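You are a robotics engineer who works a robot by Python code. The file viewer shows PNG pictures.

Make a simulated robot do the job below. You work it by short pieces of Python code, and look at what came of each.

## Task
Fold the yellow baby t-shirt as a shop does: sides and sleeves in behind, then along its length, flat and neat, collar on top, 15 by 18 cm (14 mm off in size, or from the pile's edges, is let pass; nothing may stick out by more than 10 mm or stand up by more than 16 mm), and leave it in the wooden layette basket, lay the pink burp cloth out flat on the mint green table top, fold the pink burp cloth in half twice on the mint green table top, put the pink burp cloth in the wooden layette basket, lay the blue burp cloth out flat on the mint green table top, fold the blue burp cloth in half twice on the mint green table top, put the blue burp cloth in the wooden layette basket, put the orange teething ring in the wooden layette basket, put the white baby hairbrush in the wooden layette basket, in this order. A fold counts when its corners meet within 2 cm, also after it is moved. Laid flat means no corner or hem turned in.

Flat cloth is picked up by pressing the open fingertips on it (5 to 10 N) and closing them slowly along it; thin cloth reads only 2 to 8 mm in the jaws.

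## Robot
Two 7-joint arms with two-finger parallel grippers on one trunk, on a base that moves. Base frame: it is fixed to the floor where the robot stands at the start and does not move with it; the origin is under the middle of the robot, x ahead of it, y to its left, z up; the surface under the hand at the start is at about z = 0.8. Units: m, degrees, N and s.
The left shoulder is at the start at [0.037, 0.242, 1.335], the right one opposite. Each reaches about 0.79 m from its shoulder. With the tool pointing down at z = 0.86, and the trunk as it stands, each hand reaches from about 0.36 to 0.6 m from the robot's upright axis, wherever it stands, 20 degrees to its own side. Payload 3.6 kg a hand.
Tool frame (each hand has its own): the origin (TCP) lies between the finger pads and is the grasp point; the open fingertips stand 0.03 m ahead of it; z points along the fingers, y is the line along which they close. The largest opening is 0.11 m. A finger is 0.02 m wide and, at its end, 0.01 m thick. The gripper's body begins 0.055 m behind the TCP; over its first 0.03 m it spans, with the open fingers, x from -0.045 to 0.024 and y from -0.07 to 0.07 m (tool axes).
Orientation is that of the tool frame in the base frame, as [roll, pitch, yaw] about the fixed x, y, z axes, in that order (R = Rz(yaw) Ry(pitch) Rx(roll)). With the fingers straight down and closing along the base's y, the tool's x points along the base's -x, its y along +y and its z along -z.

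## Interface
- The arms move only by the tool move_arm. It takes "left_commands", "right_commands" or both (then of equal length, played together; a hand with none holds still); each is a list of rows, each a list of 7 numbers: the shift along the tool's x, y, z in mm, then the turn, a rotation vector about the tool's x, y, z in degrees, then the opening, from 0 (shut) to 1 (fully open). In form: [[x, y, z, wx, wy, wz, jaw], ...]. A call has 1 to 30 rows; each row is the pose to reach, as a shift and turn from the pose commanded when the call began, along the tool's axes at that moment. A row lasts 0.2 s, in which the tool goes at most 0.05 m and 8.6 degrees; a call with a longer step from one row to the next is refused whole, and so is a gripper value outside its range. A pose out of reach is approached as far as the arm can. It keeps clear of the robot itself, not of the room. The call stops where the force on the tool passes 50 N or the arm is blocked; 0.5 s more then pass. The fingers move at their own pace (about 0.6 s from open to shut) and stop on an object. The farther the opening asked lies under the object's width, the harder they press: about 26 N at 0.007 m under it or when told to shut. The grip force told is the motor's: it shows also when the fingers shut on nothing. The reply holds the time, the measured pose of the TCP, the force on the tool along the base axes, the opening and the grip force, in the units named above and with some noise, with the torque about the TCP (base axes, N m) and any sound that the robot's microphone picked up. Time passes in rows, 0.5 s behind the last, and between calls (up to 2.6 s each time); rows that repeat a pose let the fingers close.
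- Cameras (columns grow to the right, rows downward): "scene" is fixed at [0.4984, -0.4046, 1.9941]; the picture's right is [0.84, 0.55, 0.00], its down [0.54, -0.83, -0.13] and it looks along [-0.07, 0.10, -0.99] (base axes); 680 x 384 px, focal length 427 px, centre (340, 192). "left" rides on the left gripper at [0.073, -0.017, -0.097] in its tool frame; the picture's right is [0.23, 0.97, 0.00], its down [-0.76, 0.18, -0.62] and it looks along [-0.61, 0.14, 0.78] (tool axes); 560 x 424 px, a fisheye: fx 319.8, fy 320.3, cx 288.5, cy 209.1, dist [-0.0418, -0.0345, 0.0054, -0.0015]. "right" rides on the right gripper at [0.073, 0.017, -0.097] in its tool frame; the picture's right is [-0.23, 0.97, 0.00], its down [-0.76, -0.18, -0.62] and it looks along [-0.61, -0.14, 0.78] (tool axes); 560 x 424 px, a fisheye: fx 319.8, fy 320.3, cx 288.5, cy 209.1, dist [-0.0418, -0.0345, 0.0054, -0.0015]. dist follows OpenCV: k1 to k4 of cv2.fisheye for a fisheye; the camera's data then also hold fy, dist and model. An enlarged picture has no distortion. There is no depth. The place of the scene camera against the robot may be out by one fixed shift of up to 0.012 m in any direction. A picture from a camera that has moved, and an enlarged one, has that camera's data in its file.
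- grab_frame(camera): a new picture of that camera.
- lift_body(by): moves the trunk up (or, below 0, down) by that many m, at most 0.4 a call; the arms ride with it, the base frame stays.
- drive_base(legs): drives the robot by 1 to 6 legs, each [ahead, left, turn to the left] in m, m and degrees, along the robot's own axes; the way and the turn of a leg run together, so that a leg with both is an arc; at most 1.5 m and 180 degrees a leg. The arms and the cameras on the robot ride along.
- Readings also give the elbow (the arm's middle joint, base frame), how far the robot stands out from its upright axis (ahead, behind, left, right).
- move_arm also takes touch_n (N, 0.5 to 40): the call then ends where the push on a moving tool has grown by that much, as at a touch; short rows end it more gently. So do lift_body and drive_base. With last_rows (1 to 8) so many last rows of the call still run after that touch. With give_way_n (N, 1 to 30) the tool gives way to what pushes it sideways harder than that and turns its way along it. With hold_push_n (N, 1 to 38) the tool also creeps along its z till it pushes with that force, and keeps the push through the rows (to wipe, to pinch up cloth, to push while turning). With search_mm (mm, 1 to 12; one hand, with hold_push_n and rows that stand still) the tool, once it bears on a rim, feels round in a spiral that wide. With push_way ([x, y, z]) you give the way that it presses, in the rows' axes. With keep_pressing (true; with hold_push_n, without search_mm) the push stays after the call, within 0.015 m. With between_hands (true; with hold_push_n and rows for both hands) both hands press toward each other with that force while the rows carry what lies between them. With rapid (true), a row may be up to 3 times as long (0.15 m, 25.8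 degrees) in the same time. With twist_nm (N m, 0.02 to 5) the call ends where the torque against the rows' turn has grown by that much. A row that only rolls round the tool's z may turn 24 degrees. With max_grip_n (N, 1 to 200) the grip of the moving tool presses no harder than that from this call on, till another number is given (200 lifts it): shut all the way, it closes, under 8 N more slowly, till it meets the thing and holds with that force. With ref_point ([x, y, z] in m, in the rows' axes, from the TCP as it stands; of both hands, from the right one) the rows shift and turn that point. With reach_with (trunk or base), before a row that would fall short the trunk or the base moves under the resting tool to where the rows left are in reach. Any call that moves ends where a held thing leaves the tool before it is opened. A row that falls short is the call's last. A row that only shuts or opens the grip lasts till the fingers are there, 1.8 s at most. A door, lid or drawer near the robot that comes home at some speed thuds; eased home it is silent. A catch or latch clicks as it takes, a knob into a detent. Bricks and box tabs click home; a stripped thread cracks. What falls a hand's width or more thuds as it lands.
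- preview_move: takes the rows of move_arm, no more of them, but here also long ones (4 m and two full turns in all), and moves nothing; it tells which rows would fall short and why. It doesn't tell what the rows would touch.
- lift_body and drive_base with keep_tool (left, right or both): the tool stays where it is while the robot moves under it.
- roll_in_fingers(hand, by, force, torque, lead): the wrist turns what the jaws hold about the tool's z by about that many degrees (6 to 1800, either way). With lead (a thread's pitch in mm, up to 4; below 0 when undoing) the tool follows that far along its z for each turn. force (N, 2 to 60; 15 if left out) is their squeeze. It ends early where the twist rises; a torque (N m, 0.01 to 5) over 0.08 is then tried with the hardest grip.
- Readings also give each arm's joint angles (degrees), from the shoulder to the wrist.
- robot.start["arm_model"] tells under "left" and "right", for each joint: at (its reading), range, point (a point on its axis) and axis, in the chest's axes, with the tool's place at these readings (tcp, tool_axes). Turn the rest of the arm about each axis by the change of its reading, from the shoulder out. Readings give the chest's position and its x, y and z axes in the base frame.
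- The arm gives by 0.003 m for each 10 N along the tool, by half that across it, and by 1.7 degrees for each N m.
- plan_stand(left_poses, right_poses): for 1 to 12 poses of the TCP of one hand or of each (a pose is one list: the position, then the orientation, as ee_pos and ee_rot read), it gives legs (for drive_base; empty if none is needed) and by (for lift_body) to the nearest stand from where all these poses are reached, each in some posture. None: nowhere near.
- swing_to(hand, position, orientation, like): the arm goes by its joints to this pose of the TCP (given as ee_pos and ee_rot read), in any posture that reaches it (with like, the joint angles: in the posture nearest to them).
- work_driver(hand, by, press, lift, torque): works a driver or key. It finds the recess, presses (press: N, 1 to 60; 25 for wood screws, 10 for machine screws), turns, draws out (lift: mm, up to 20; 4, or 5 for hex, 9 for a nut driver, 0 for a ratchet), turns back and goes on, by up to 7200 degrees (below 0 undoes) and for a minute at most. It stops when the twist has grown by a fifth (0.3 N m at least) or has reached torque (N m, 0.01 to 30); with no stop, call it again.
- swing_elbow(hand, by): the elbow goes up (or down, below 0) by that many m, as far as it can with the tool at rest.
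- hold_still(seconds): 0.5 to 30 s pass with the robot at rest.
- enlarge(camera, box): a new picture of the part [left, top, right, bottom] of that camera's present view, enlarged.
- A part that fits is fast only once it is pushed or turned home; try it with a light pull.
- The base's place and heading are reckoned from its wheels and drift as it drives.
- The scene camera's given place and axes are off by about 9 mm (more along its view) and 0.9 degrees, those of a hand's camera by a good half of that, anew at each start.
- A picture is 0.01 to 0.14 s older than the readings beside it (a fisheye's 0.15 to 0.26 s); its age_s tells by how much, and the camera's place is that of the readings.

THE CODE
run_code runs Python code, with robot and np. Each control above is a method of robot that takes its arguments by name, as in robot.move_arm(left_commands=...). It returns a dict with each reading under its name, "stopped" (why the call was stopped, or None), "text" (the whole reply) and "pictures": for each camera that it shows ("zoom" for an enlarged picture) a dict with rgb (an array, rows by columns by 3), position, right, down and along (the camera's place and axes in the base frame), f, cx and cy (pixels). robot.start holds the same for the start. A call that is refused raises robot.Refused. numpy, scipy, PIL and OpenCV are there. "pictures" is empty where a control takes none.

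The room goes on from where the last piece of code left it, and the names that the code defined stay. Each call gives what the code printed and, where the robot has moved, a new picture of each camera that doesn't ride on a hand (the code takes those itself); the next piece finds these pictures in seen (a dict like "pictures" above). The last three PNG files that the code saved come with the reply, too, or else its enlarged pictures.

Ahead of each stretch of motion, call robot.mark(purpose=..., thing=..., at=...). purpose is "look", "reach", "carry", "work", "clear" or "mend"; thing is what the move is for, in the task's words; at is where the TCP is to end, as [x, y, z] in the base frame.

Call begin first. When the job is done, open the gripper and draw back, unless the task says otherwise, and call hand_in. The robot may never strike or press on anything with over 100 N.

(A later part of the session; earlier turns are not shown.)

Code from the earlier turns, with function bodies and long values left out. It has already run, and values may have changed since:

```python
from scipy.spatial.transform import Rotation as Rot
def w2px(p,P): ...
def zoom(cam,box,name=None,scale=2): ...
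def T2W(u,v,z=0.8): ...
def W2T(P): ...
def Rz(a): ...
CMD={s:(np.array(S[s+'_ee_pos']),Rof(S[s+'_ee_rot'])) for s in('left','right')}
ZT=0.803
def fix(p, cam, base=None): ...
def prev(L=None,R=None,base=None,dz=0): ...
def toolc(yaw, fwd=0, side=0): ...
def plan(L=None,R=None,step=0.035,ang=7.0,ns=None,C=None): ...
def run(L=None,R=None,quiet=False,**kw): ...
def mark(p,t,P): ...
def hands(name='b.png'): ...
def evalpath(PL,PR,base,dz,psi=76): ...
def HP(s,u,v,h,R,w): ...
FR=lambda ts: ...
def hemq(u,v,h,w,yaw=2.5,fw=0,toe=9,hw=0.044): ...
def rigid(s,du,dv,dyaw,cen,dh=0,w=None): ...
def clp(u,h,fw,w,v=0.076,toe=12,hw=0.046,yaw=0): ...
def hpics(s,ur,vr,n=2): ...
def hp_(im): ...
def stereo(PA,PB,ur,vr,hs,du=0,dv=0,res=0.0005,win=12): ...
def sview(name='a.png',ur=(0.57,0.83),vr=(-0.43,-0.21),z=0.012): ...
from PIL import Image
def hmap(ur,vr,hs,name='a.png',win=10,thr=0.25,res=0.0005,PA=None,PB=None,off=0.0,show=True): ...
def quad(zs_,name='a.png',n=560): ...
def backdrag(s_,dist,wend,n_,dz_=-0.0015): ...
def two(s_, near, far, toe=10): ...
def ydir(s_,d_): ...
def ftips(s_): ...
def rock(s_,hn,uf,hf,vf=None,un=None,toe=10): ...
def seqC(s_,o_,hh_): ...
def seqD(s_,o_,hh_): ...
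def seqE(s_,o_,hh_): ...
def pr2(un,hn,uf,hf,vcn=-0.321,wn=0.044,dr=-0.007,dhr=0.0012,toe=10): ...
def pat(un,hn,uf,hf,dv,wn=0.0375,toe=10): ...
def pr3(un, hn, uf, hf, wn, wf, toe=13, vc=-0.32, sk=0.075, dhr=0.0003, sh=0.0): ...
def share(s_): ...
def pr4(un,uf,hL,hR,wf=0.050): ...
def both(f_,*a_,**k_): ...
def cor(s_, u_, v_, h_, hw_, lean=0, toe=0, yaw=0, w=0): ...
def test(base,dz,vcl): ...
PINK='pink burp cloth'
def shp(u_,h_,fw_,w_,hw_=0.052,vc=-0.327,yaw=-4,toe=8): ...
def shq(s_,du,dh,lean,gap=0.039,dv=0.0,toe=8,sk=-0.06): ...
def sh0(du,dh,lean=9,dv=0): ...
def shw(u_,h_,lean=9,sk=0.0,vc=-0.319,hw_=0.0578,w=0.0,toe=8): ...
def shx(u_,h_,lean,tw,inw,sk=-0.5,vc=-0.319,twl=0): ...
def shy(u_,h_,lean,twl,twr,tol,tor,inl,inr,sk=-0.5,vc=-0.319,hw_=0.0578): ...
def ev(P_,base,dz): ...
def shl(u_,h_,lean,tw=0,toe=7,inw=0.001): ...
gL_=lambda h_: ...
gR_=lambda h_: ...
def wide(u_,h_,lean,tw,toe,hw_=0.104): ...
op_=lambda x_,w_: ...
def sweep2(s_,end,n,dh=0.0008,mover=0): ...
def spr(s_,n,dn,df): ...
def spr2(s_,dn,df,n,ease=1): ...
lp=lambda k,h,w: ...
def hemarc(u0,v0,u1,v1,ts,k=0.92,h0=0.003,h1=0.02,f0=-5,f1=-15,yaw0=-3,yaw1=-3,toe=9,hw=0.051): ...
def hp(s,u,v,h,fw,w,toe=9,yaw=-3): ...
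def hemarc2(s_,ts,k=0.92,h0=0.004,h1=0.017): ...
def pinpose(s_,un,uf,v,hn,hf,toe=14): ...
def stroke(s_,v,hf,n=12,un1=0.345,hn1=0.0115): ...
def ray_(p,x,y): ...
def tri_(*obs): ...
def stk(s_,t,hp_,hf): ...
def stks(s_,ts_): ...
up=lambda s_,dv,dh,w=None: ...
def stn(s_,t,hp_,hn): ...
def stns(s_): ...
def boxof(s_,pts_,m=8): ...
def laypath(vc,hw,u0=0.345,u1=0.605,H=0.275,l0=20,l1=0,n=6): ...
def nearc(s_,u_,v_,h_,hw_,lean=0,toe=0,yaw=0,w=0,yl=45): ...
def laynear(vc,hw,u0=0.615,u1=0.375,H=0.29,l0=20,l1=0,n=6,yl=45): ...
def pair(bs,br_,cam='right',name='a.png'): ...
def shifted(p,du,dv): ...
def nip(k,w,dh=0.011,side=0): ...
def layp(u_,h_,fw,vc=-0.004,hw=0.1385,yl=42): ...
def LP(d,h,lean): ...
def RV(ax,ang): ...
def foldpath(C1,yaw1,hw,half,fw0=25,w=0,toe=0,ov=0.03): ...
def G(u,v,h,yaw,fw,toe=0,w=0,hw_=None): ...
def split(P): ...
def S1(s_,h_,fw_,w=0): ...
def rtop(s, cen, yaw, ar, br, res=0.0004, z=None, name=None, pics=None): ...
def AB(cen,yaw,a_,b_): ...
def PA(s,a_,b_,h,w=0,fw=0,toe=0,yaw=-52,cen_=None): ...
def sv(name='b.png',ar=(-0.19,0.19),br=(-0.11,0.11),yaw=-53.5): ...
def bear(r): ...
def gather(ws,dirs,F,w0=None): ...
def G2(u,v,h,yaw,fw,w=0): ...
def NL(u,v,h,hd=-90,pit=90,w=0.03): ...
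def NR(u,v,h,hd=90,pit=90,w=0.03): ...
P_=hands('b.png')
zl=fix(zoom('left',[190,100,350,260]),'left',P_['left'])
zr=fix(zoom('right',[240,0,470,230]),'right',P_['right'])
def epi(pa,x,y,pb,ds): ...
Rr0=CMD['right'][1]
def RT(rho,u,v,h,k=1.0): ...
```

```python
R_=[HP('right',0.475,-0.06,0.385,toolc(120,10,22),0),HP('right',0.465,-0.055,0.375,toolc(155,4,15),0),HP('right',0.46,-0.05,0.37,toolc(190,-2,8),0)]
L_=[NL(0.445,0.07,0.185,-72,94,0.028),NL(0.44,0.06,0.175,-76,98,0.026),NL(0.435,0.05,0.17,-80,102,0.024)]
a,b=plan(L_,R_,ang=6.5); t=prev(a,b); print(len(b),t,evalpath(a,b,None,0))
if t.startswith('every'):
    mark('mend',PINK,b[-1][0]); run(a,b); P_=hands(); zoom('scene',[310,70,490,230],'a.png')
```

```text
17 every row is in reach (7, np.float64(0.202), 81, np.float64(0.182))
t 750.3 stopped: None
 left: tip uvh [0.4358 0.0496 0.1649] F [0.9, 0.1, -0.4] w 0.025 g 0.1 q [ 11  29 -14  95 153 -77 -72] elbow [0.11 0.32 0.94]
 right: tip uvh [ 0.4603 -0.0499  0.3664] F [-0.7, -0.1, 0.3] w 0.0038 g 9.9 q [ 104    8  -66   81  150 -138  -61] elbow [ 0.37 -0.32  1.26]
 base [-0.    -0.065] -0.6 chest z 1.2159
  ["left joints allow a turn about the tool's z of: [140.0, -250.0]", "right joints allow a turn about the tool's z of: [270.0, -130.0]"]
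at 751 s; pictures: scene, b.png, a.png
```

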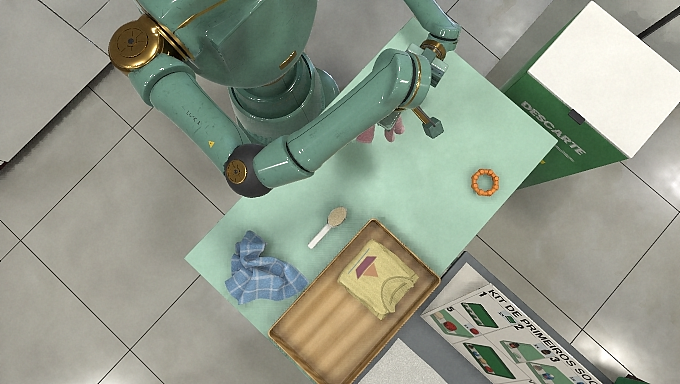

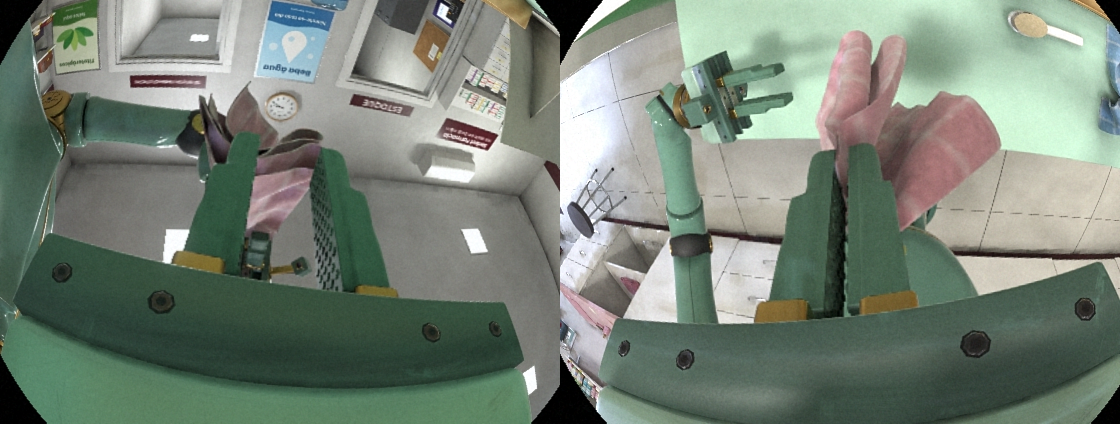

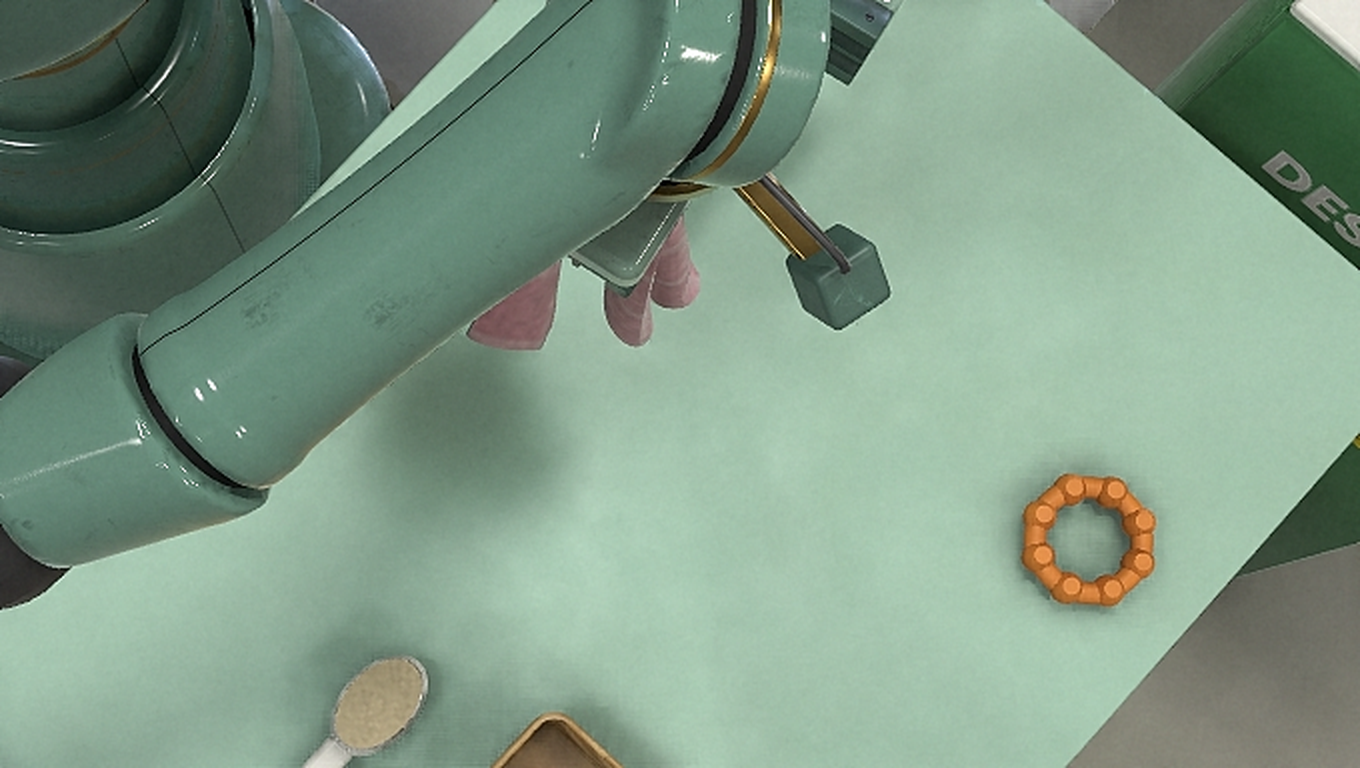

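```python
P_=hands('b.png')
zl=fix(zoom('left',[180,65,320,205]),'left',P_['left']); zr=fix(zoom('right',[280,20,450,190]),'right',P_['right'])
Image.fromarray(np.hstack([np.clip((z['rgb']/255.)**0.75*255,0,255).astype(np.uint8) for z in(zl,zr)])).resize((1680,840),Image.LANCZOS).save('a.png')
```

```text
at 751 s; pictures: b.png, a.png
```

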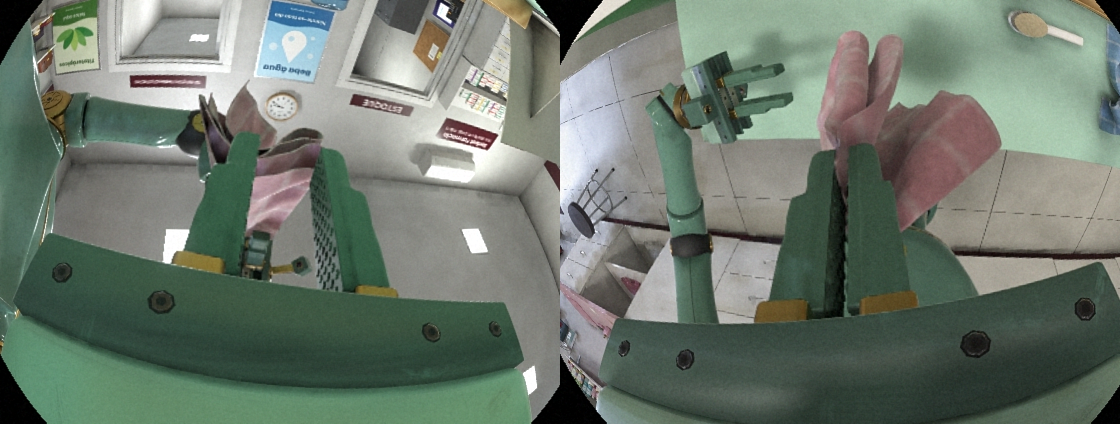

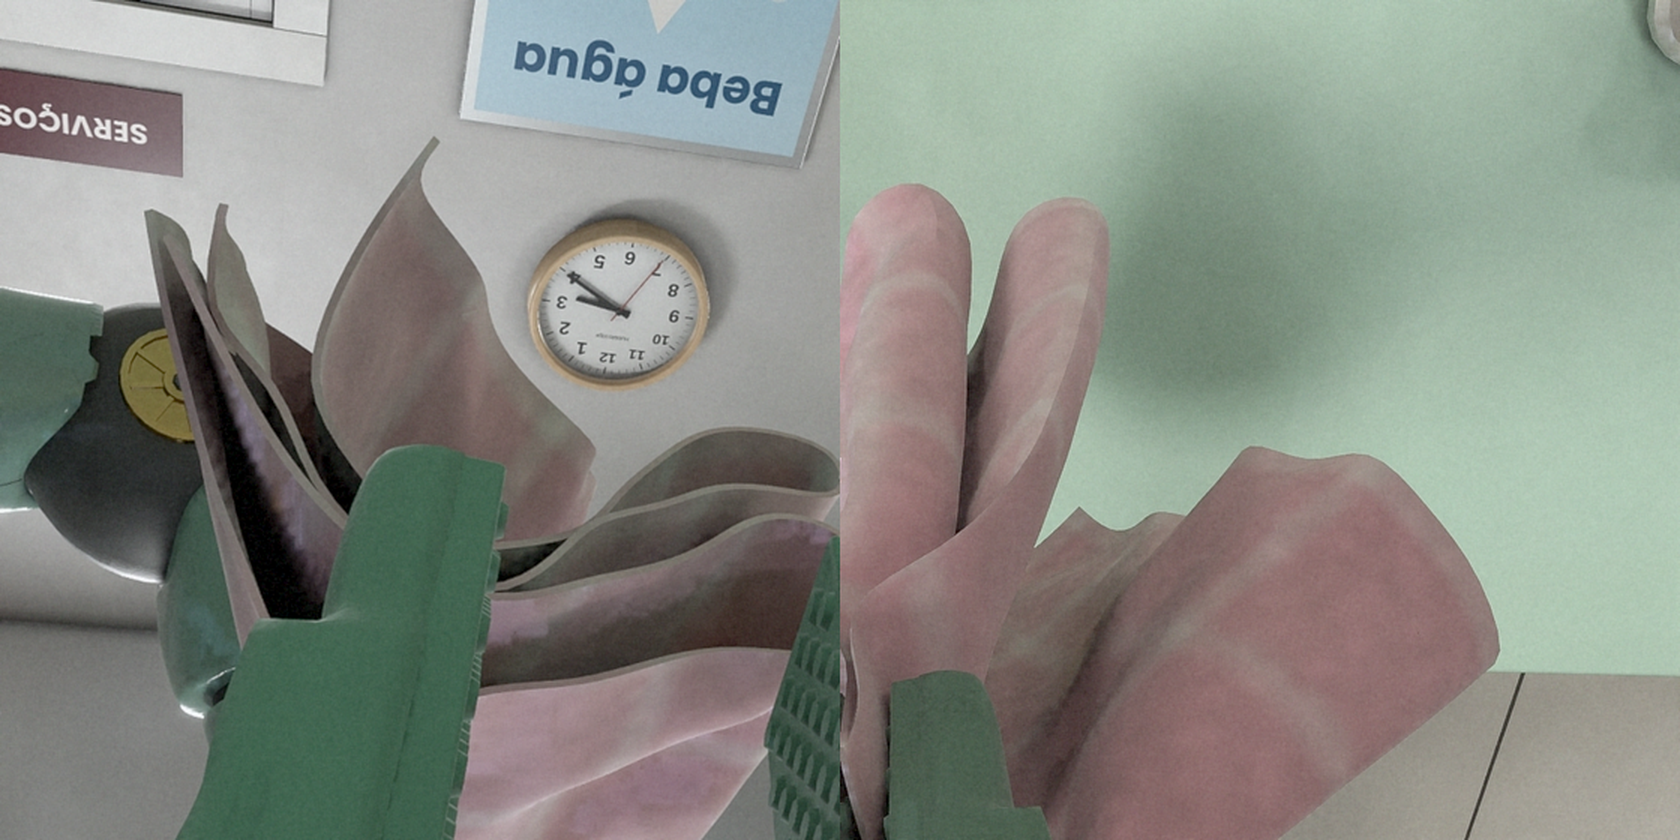

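```python
A_,err=tri_((zl,437/1.5,140/1.5),(zr,(1081-840)/1.5,508/1.5)); print('P4',A_,err)
print('edge',tri_((zl,480/1.5,268/1.5),(zr,(1155-840)/1.5,512/1.5)),tri_((zl,593/1.5,448/1.5),(zr,(1253-840)/1.5,448/1.5)))
for k in(0.19,0.21,0.23,0.25):
    o,d=ray_(zl,318/1.5,380/1.5); o2,d2_=ray_(zl,150/1.5,212/1.5); o3,d3=ray_(zl,222/1.5,205/1.5); print(k,[np.round(W2T(o+d*k)-[0,0,ZT],3) for o,d in((o,d),(o2,d2_),(o3,d3))])
print(np.round(W2T(zl['position'])-[0,0,ZT],3))
for hd in(-80,-70,-60,-50):
    for pit in(100,115,125):
        print(hd,pit,evalpath([NL(A_[0],A_[1],A_[2]+0.012,hd,pit)],None,None,0),end=' ')
    print()
```

```text
P4 [ 0.4243 -0.0721  0.193 ] 0.0013
edge (array([ 0.4354, -0.0886,  0.2227]), np.float64(0.0014)) (array([ 0.4641, -0.1016,  0.2657]), np.float64(0.0013))
0.19 [array([0.408, 0.002, 0.181]), array([ 0.391, -0.006,  0.169]), array([ 0.398, -0.007,  0.168])]
0.21 [array([ 0.409, -0.014,  0.193]), array([ 0.389, -0.023,  0.179]), array([ 0.397, -0.024,  0.178])]
0.23 [array([ 0.41 , -0.03 ,  0.205]), array([ 0.388, -0.04 ,  0.19 ]), array([ 0.397, -0.041,  0.188])]
0.25 [array([ 0.41 , -0.046,  0.216]), array([ 0.387, -0.057,  0.2  ]), array([ 0.397, -0.058,  0.199])]
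[0.401 0.156 0.069]
-80 100 (24, 9, 106, np.float64(0.162)) -80 115 (27, 9, 96, np.float64(0.165)) -80 125 (31, 9, 87, np.float64(0.167)) 
-70 100 (16, 9, 113, np.float64(0.143)) -70 115 (18, 9, 102, np.float64(0.148)) -70 125 (23, 9, 93, np.float64(0.151)) 
-60 100 (22, 9, 119, np.float64(0.126)) -60 115 (0, 9, 107, np.float64(0.132)) -60 125 (2, 9, 97, np.float64(0.137)) 
-50 100 (22, 9, 122, np.float64(0.099)) -50 115 (16, 9, 110, np.float64(0.109)) -50 125 (3, 9, 100, np.float64(0.117))
at 751 s; pictures: none, as the robot has not moved
```

```python
hd,pit=-72,110
dn=np.array([np.cos(np.radians(hd)),np.sin(np.radians(hd)),0]); df=dn*np.sin(np.radians(pit))+np.array([0,0,-np.cos(np.radians(pit))])
T_=A_+dn*0.009+[0,0,0.012+0.0048]
def nl(k,w,dz=0): p_=T_+df*k; return NL(p_[0],p_[1],p_[2]+dz,hd,pit,w)
a,_=plan([nl(-0.05,0.021,-0.012),nl(-0.015,0.021,-0.008),nl(0,0.021)],None,ns=[4,3,2]); t=prev(a); print(t)
if t.startswith('every'):
    mark('reach',PINK,a[-1][0]); run(a); P_=hands('b.png')
    zl=fix(zoom('left',[218,80,358,220]),'left',P_['left']); zr=fix(zoom('right',[280,40,410,170]),'right',P_['right']); quad([zl,zr],'a.png',800)
```

```text
every row is in reach
t 753.4 stopped: None
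 left: tip uvh [ 0.4261 -0.0811  0.2052] F [0.4, 0.3, -0.8] w 0.0218 g 0.0 q [  7  10 -20 105 132 -56 -78] elbow [0.09 0.22 0.9 ]
 right: tip uvh [ 0.4603 -0.0502  0.3663] F [-1.1, -0.4, 0.2] w 0.0038 g 9.8 q [ 104    8  -66   81  150 -138  -61] elbow [ 0.37 -0.32  1.26]
 base [-0.    -0.065] -0.6 chest z 1.2159
  ["left joints allow a turn about the tool's z of: [80.0, -280.0]"]
at 754 s; pictures: scene, b.png, a.png
```

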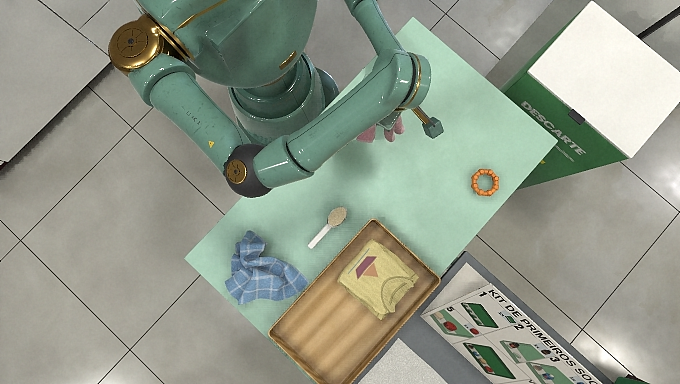

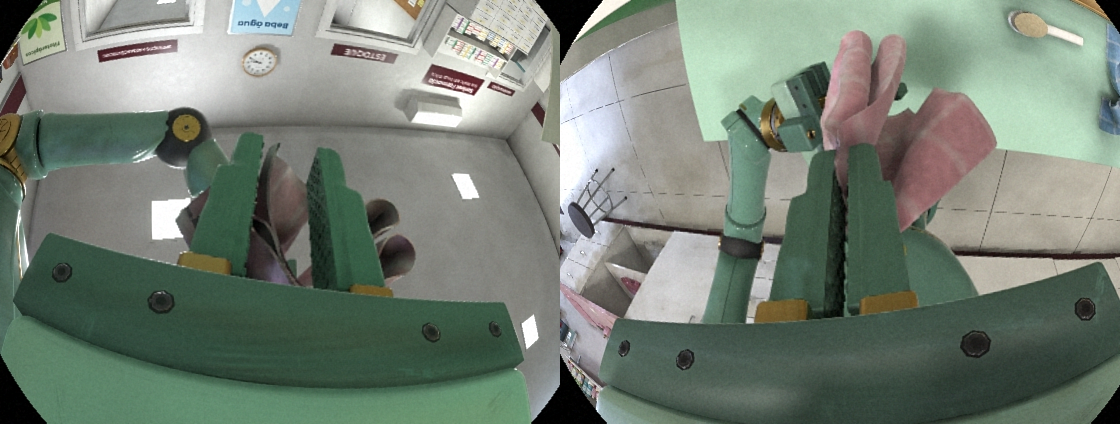

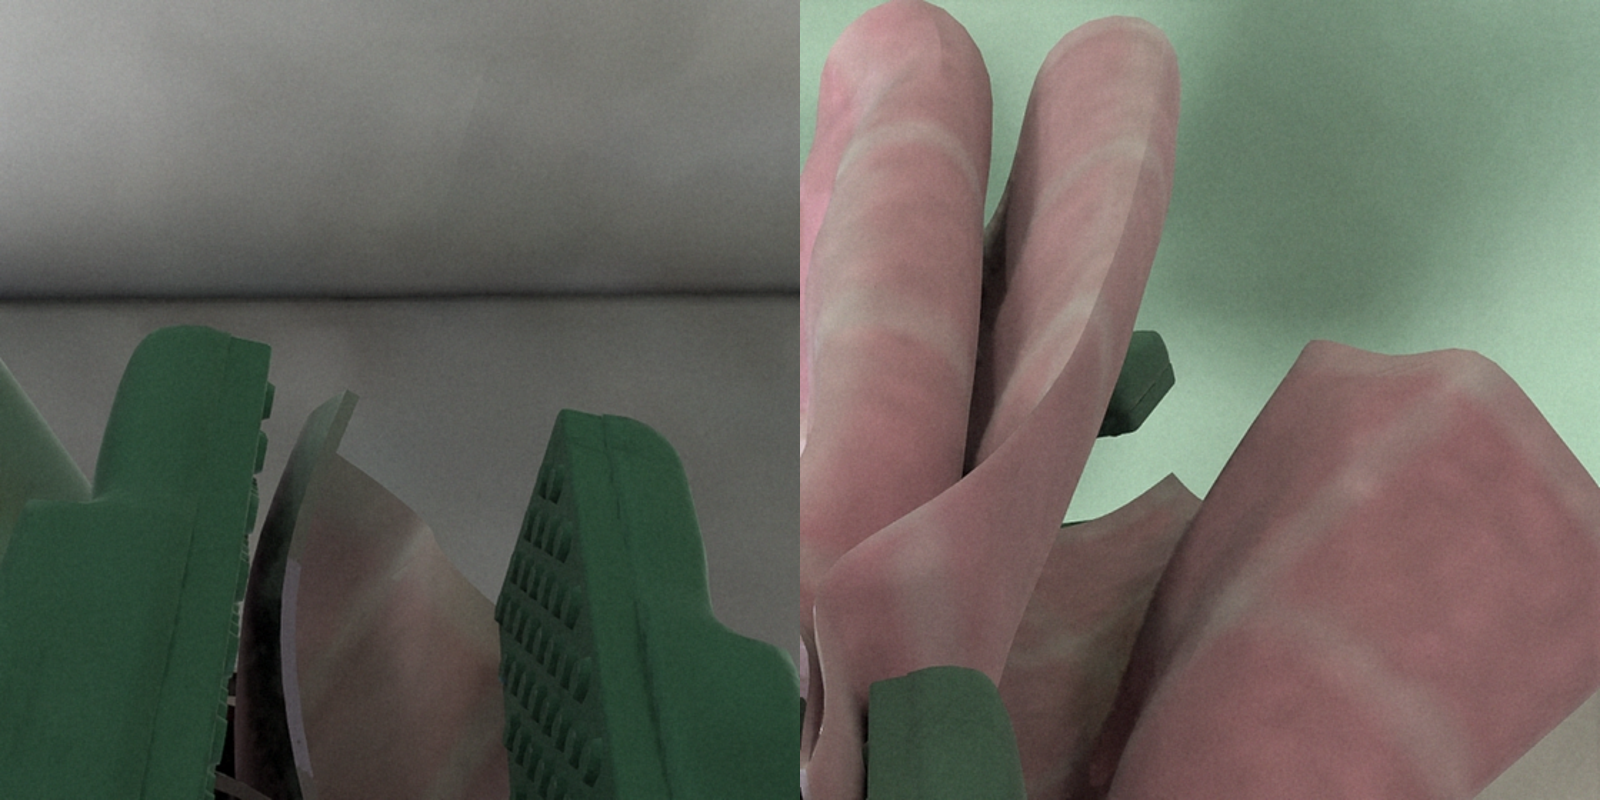

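```python
A2,err=tri_((zl,352*0.7,392*0.7),(zr,372*0.7,474*0.7)); p,R=CMD['left']
print(A2,err,'in tool axes from tip',np.round(R.T@(T2W(A2[0],A2[1],ZT+A2[2])-p-0.03*R[:,2]),4))
Ft,err=tri_((zl,563*0.7,410*0.7),(zr,335*0.7,431*0.7)); print('far finger corner',np.round(R.T@(T2W(Ft[0],Ft[1],ZT+Ft[2])-p-0.03*R[:,2]),4),err)
```

```text
[ 0.4192 -0.0805  0.1948] 0.0007 in tool axes from tip [ 0.0089 -0.0063 -0.0061]
far finger corner [ 0.0133  0.0054 -0.0129] 0.0047
at 754 s; pictures: none, as the robot has not moved
```

```python
p,R=CMD['left']; p1=p+0.004*R[:,2]+0.001*R[:,0]
rows=[(p1-0.002*R[:,1],R,0.018/0.11),(p1-0.006*R[:,1],R,0.010/0.11),(p1-0.007*R[:,1],R,0),(p1-0.007*R[:,1],R,0)]
mark('reach',PINK,rows[-1][0]); r=run(rows)
P_=hands('b.png'); zl=fix(zoom('left',[218,80,358,220]),'left',P_['left']); zr=fix(zoom('right',[280,40,410,170]),'right',P_['right']); quad([zl,zr],'a.png',800)
```

```text
t 755.2 stopped: None
 left: tip uvh [ 0.4206 -0.0868  0.2056] F [0.8, 0.2, -0.9] w 0.0019 g 25.7 q [  6  10 -21 106 131 -56 -78] elbow [0.09 0.22 0.9 ]
 right: tip uvh [ 0.4603 -0.0501  0.3663] F [-1.1, -0.2, 0.3] w 0.0038 g 9.5 q [ 104    8  -66   81  150 -138  -61] elbow [ 0.37 -0.32  1.26]
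 base [-0.    -0.065] -0.6 chest z 1.2159
  ["left joints allow a turn about the tool's z of: [80.0, -280.0]"]
at 756 s; pictures: scene, b.png, a.png
```

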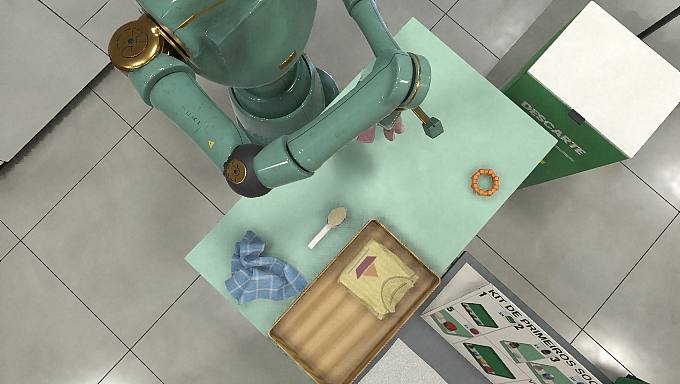

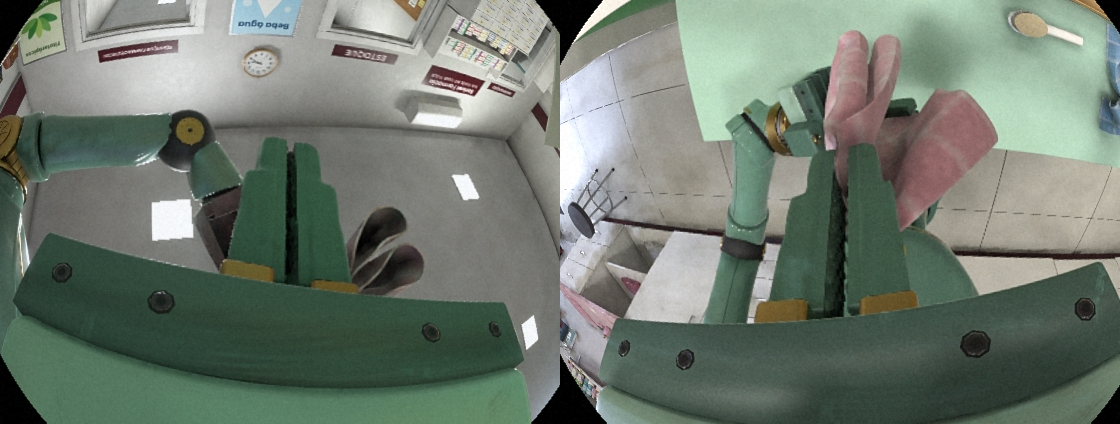

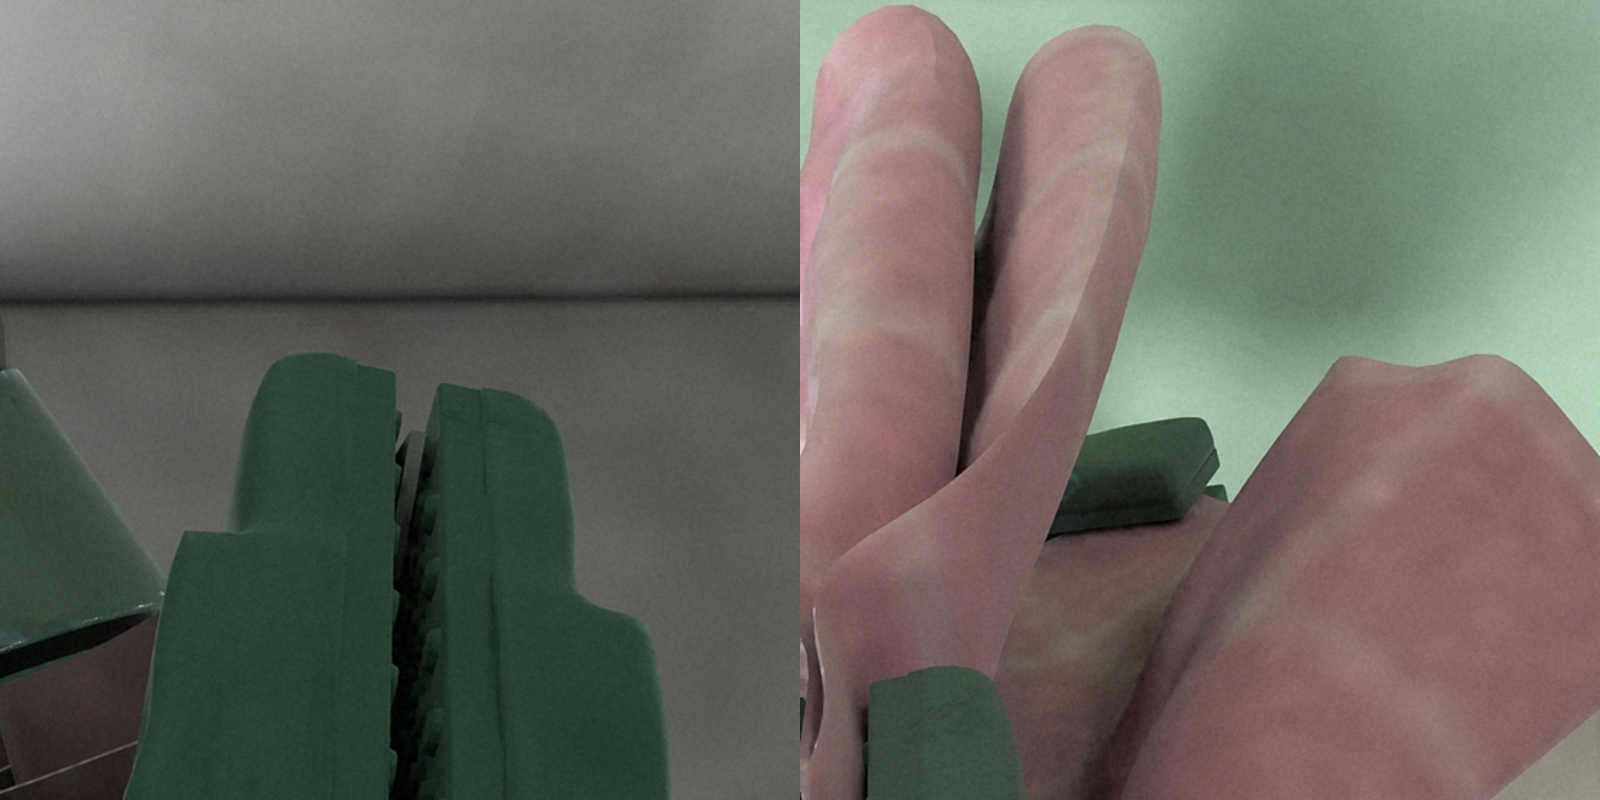

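```python
L_=[NL(0.425,-0.075,0.215,-74,95,0),NL(0.44,-0.04,0.25,-78,70,0),HP('left',0.46,0.0,0.31,toolc(-85,8,-42),0),HP('left',0.47,0.025,0.355,toolc(-90,12,-26),0),HP('left',0.48,0.05,0.40,toolc(-90,15,-12),0)]
R_=[HP('right',0.465,-0.12,0.35,toolc(170,0,16),0),HP('right',0.47,-0.16,0.30,toolc(145,0,28),0),HP('right',0.475,-0.14,0.24,toolc(120,0,42),0),HP('right',0.478,-0.15,0.19,toolc(102,0,55),0.03),HP('right',0.48,-0.17,0.15,toolc(90,0,68),0.03)]
a,b=plan(L_,R_,ang=8); t=prev(a,b); print(len(a),t,evalpath(a,b,None,0))
print([round(float(np.linalg.norm(x[0]+0.03*x[1][:,2]-y[0]-0.03*y[1][:,2])),3) for x,y in zip(a,b)]); print([round(y[2],2) for y in b])
if t.startswith('every'):
    mark('mend',PINK,a[-1][0]); run(a,b); P_=hands(); zoom('scene',[310,60,490,220],'a.png')
```

```text
17 every row is in reach (17, np.float64(0.103), 87, np.float64(0.145))
[0.158, 0.151, 0.149, 0.136, 0.129, 0.128, 0.134, 0.129, 0.131, 0.141, 0.157, 0.182, 0.21, 0.24, 0.27, 0.301, 0.332]
[np.float64(0.0), np.float64(0.0), np.float64(0.0), np.float64(0.0), np.float64(0.0), np.float64(0.0), np.float64(0.0), np.float64(0.0), np.float64(0.0), np.float64(0.0), np.float64(0.0), np.float64(0.09), np.float64(0.18), np.float64(0.27), np.float64(0.27), np.float64(0.27), np.float64(0.27)]
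t 759.7 stopped: None
 left: tip uvh [0.4792 0.0498 0.3962] F [0.2, -0.3, -0.6] w 0.0019 g 25.5 q [ 109   36  -68  105  139 -123   23] elbow [0.33 0.34 1.28]
 right: tip uvh [ 0.4785 -0.1707  0.1461] F [-1.8, -1.5, 2.8] w 0.0298 g 0.0 q [ 41  41 -40  93 135 -76 -50] elbow [ 0.22 -0.5   1.02]
 base [-0.    -0.065] -0.6 chest z 1.214
  ["left joints allow a turn about the tool's z of: [220.0, -200.0]", "right joints allow a turn about the tool's z of: [250.0, -170.0]"]
at 760 s; pictures: scene, b.png, a.png
```

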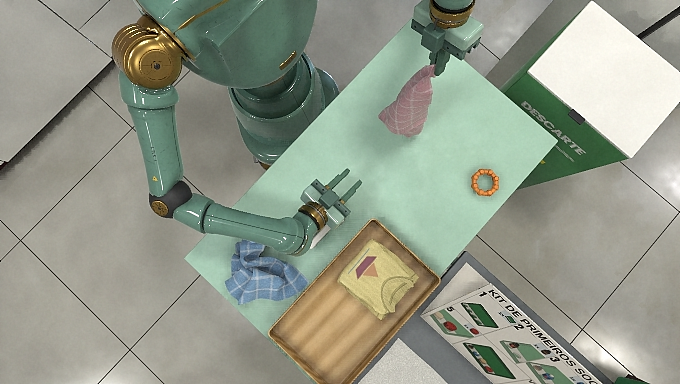

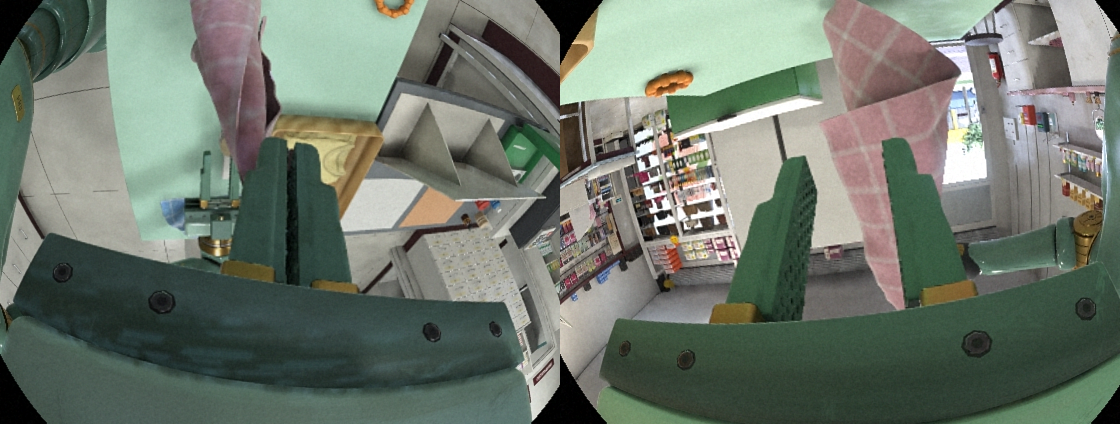

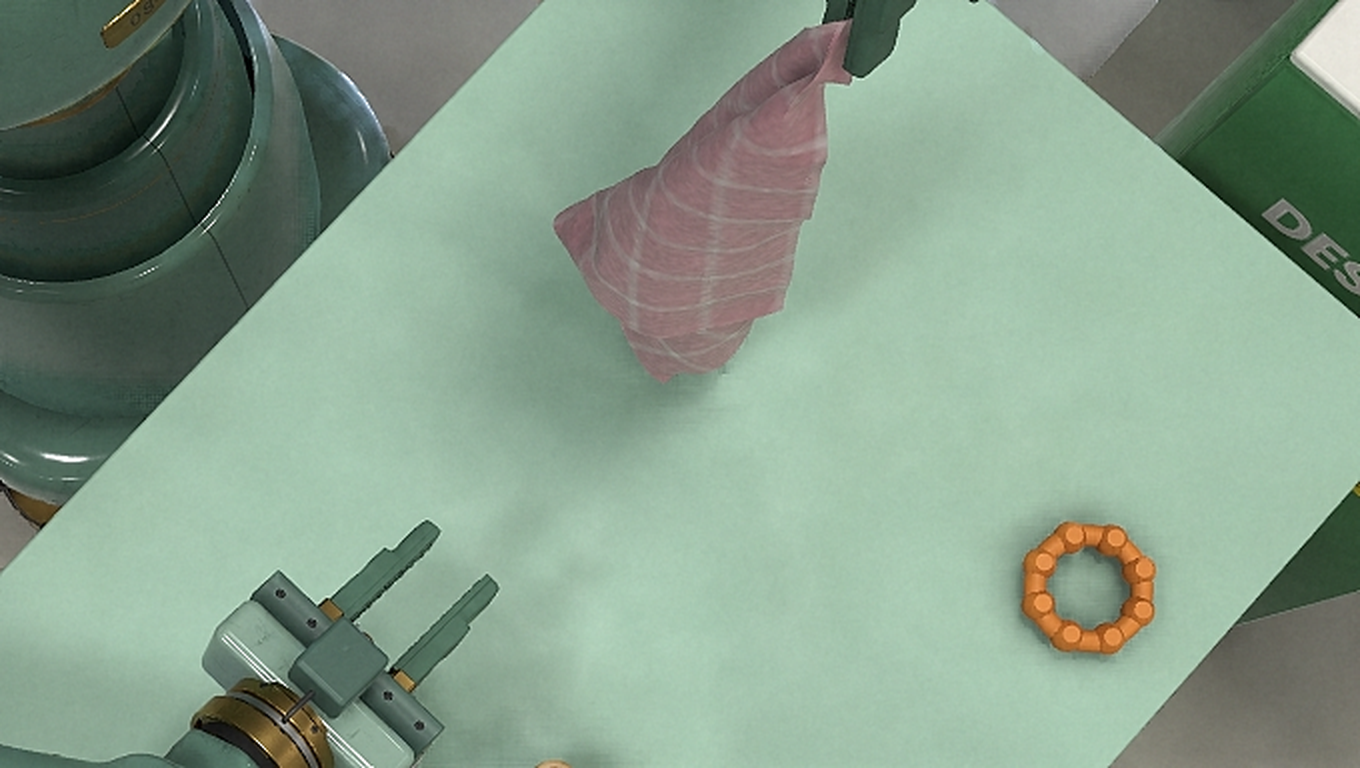

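```python
zS,zR=pair([370,85,450,150],[240,40,420,220])
z=zoom('left',[170,0,310,140],'b.png',1.2)
```

```text
(384, 680, 3) (560, 560, 3)
at 764 s; pictures: a.png, b.png
```

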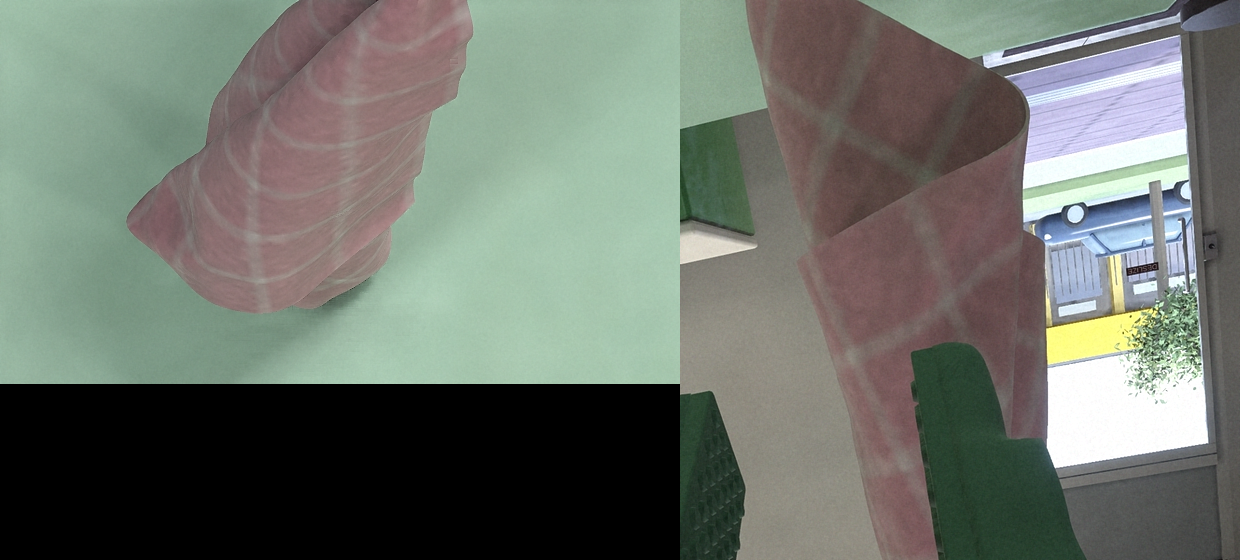

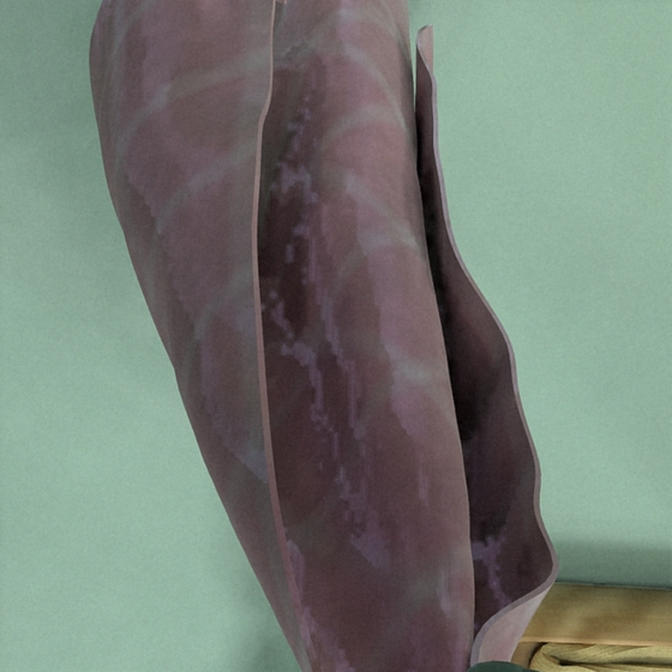

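```python
P_=hands('b.png'); zL=fix(zoom('left',[170,0,310,140]),'left',P_['left']); zS2=shifted(zS,0.009,-0.003)
print('corner',tri_((zS2,413,202),(zR,120,260)),tri_((zL,428/1.2,27/1.2),(zR,120,260)))
print('bend near',tri_((zS2,127,220),(zR,345,100)),'second bend',tri_((zS2,207,143),(zR,365,240)))
o,d=ray_(zL,275/1.2,2); print([np.round(W2T(o+d*k)-[0,0,ZT],3) for k in(0.3,0.35,0.4,0.45)])
z=zoom('scene',[365,55,455,150],'a.png',2)
```

```text
corner (array([0.5047, 0.0598, 0.1113]), np.float64(0.0001)) (array([0.5029, 0.0625, 0.1108]), np.float64(0.002))
bend near (array([ 0.4156, -0.0231,  0.0833]), np.float64(0.0011)) second bend (array([0.4163, 0.0138, 0.1242]), np.float64(0.0064))
[array([0.452, 0.081, 0.206]), array([0.455, 0.071, 0.157]), array([0.458, 0.06 , 0.108]), array([0.461, 0.049, 0.06 ])]
at 768 s; pictures: b.png, a.png
```

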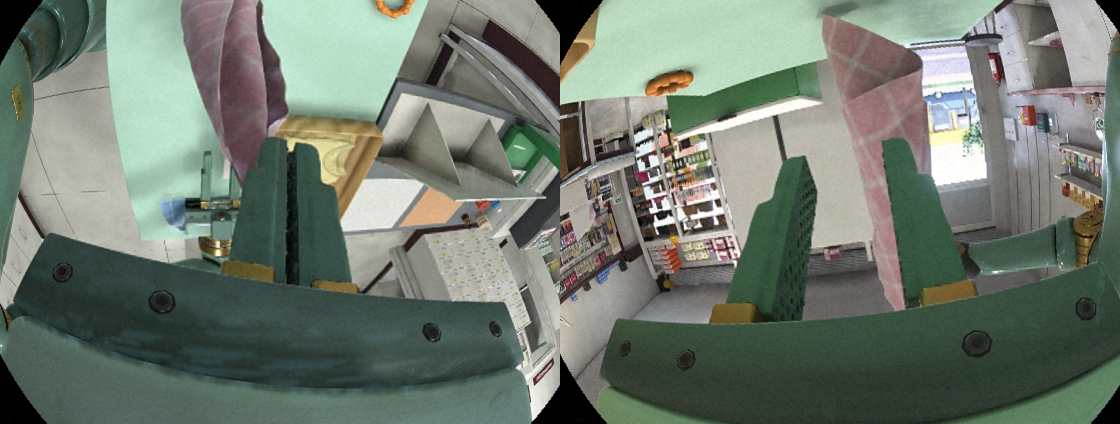

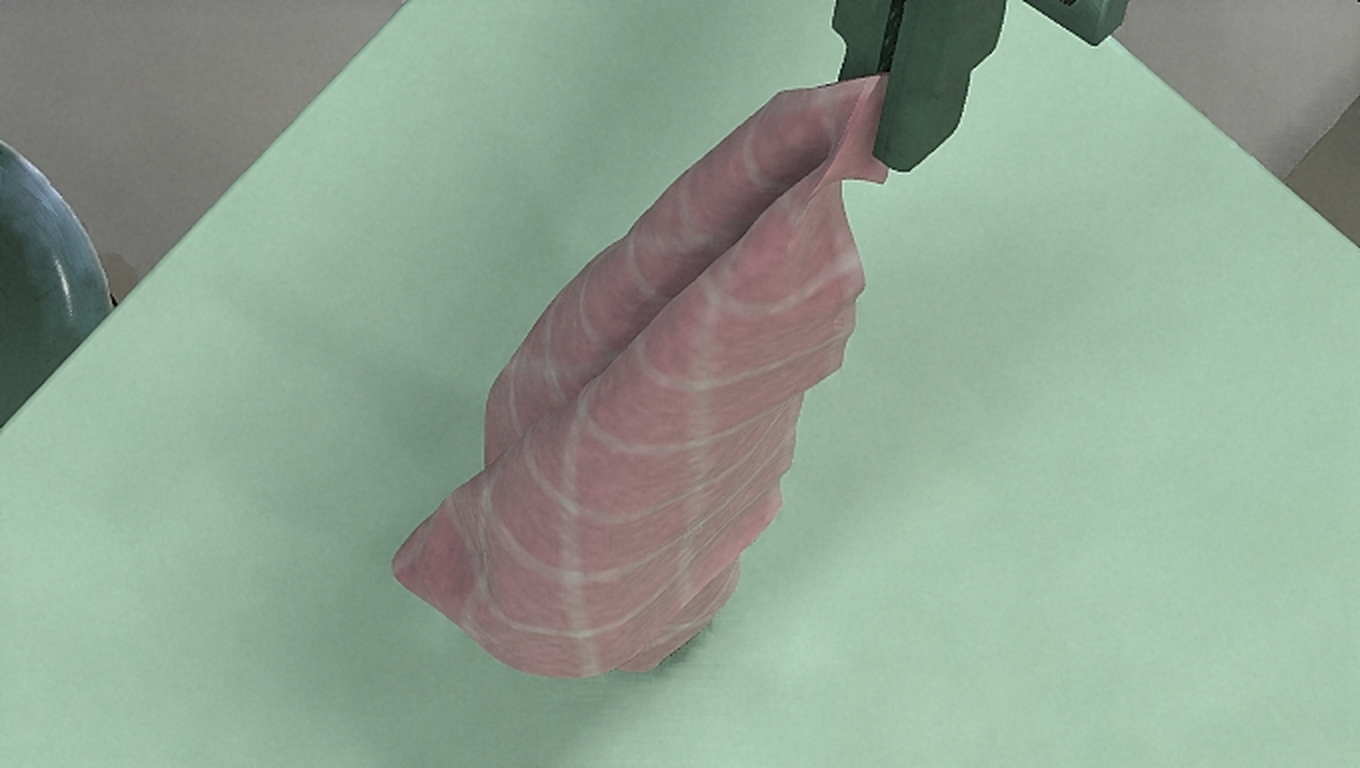

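```python
L_=[HP('left',0.48,0.05,0.425,toolc(-130,14,-12),0),HP('left',0.48,0.05,0.432,toolc(-195,12,-12),0),HP('left',0.48,0.05,0.432,toolc(-258,10,-12),0)]
R_=[NR(0.478,-0.165,0.155,90,71,0.03),NR(0.48,-0.15,0.17,90,78,0.028),NR(0.485,-0.13,0.18,90,85,0.026)]
a,b=plan(L_,R_,ang=8.4); t=prev(a,b); print(len(a),t,evalpath(a,b,None,0))
if t.startswith('every'):
    mark('mend',PINK,a[-1][0]); run(a,b); P_=hands(); zoom('scene',[350,40,480,170],'a.png')
```

```text
21 every row is in reach (7, np.float64(0.283), 87, np.float64(0.204))
t 774.9 stopped: None
 left: tip uvh [0.4797 0.0492 0.4271] F [0.1, 0.1, -0.5] w 0.0019 g 25.8 q [ 107   30  -59   96  152 -140 -135] elbow [0.34 0.31 1.28]
 right: tip uvh [ 0.485  -0.1296  0.1768] F [-2.1, -1.6, 2.4] w 0.0268 g 0.0 q [ 37  32 -35  87 144 -76 -59] elbow [ 0.22 -0.46  0.99]
 base [-0.    -0.065] -0.6 chest z 1.2151
  ["left joints allow a turn about the tool's z of: [50.0, -360.0]", "right joints allow a turn about the tool's z of: [250.0, -160.0]"]
at 776 s; pictures: scene, b.png, a.png
```

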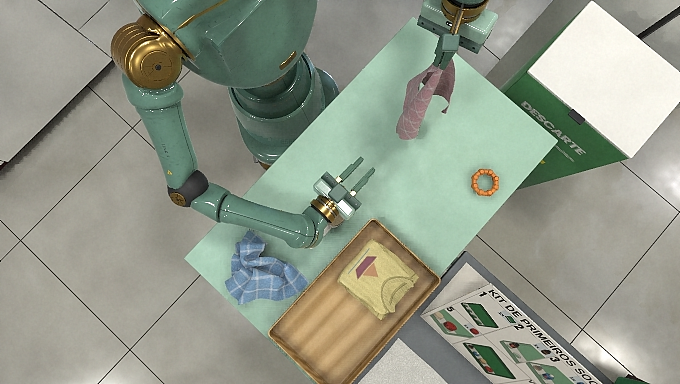

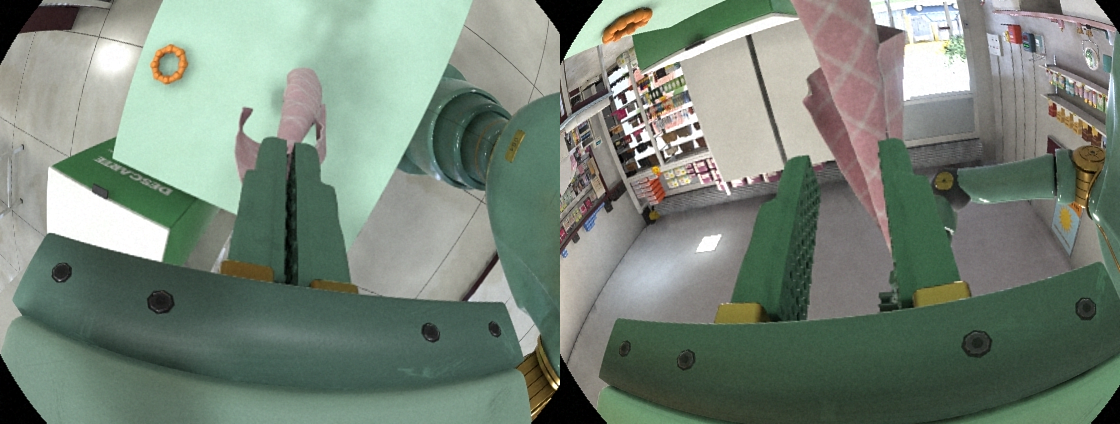

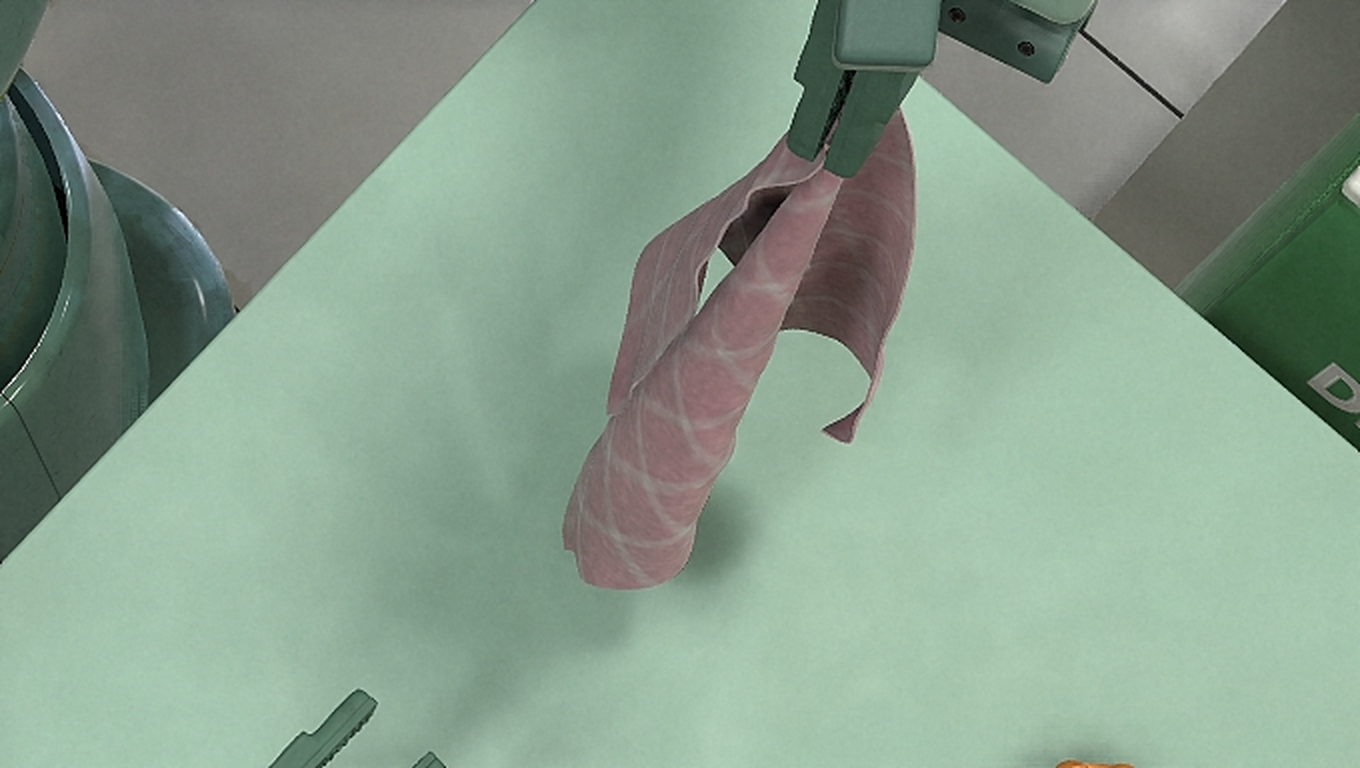

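```python
zS,zR=pair([400,75,470,135],[220,20,370,170]); P_=hands('c.png'); zL=fix(zoom('left',[215,75,345,205],'b.png',1.5),'left',P_['left'])
```

```text
(384, 680, 3) (560, 560, 3)
at 776 s; pictures: a.png, c.png, b.png
```

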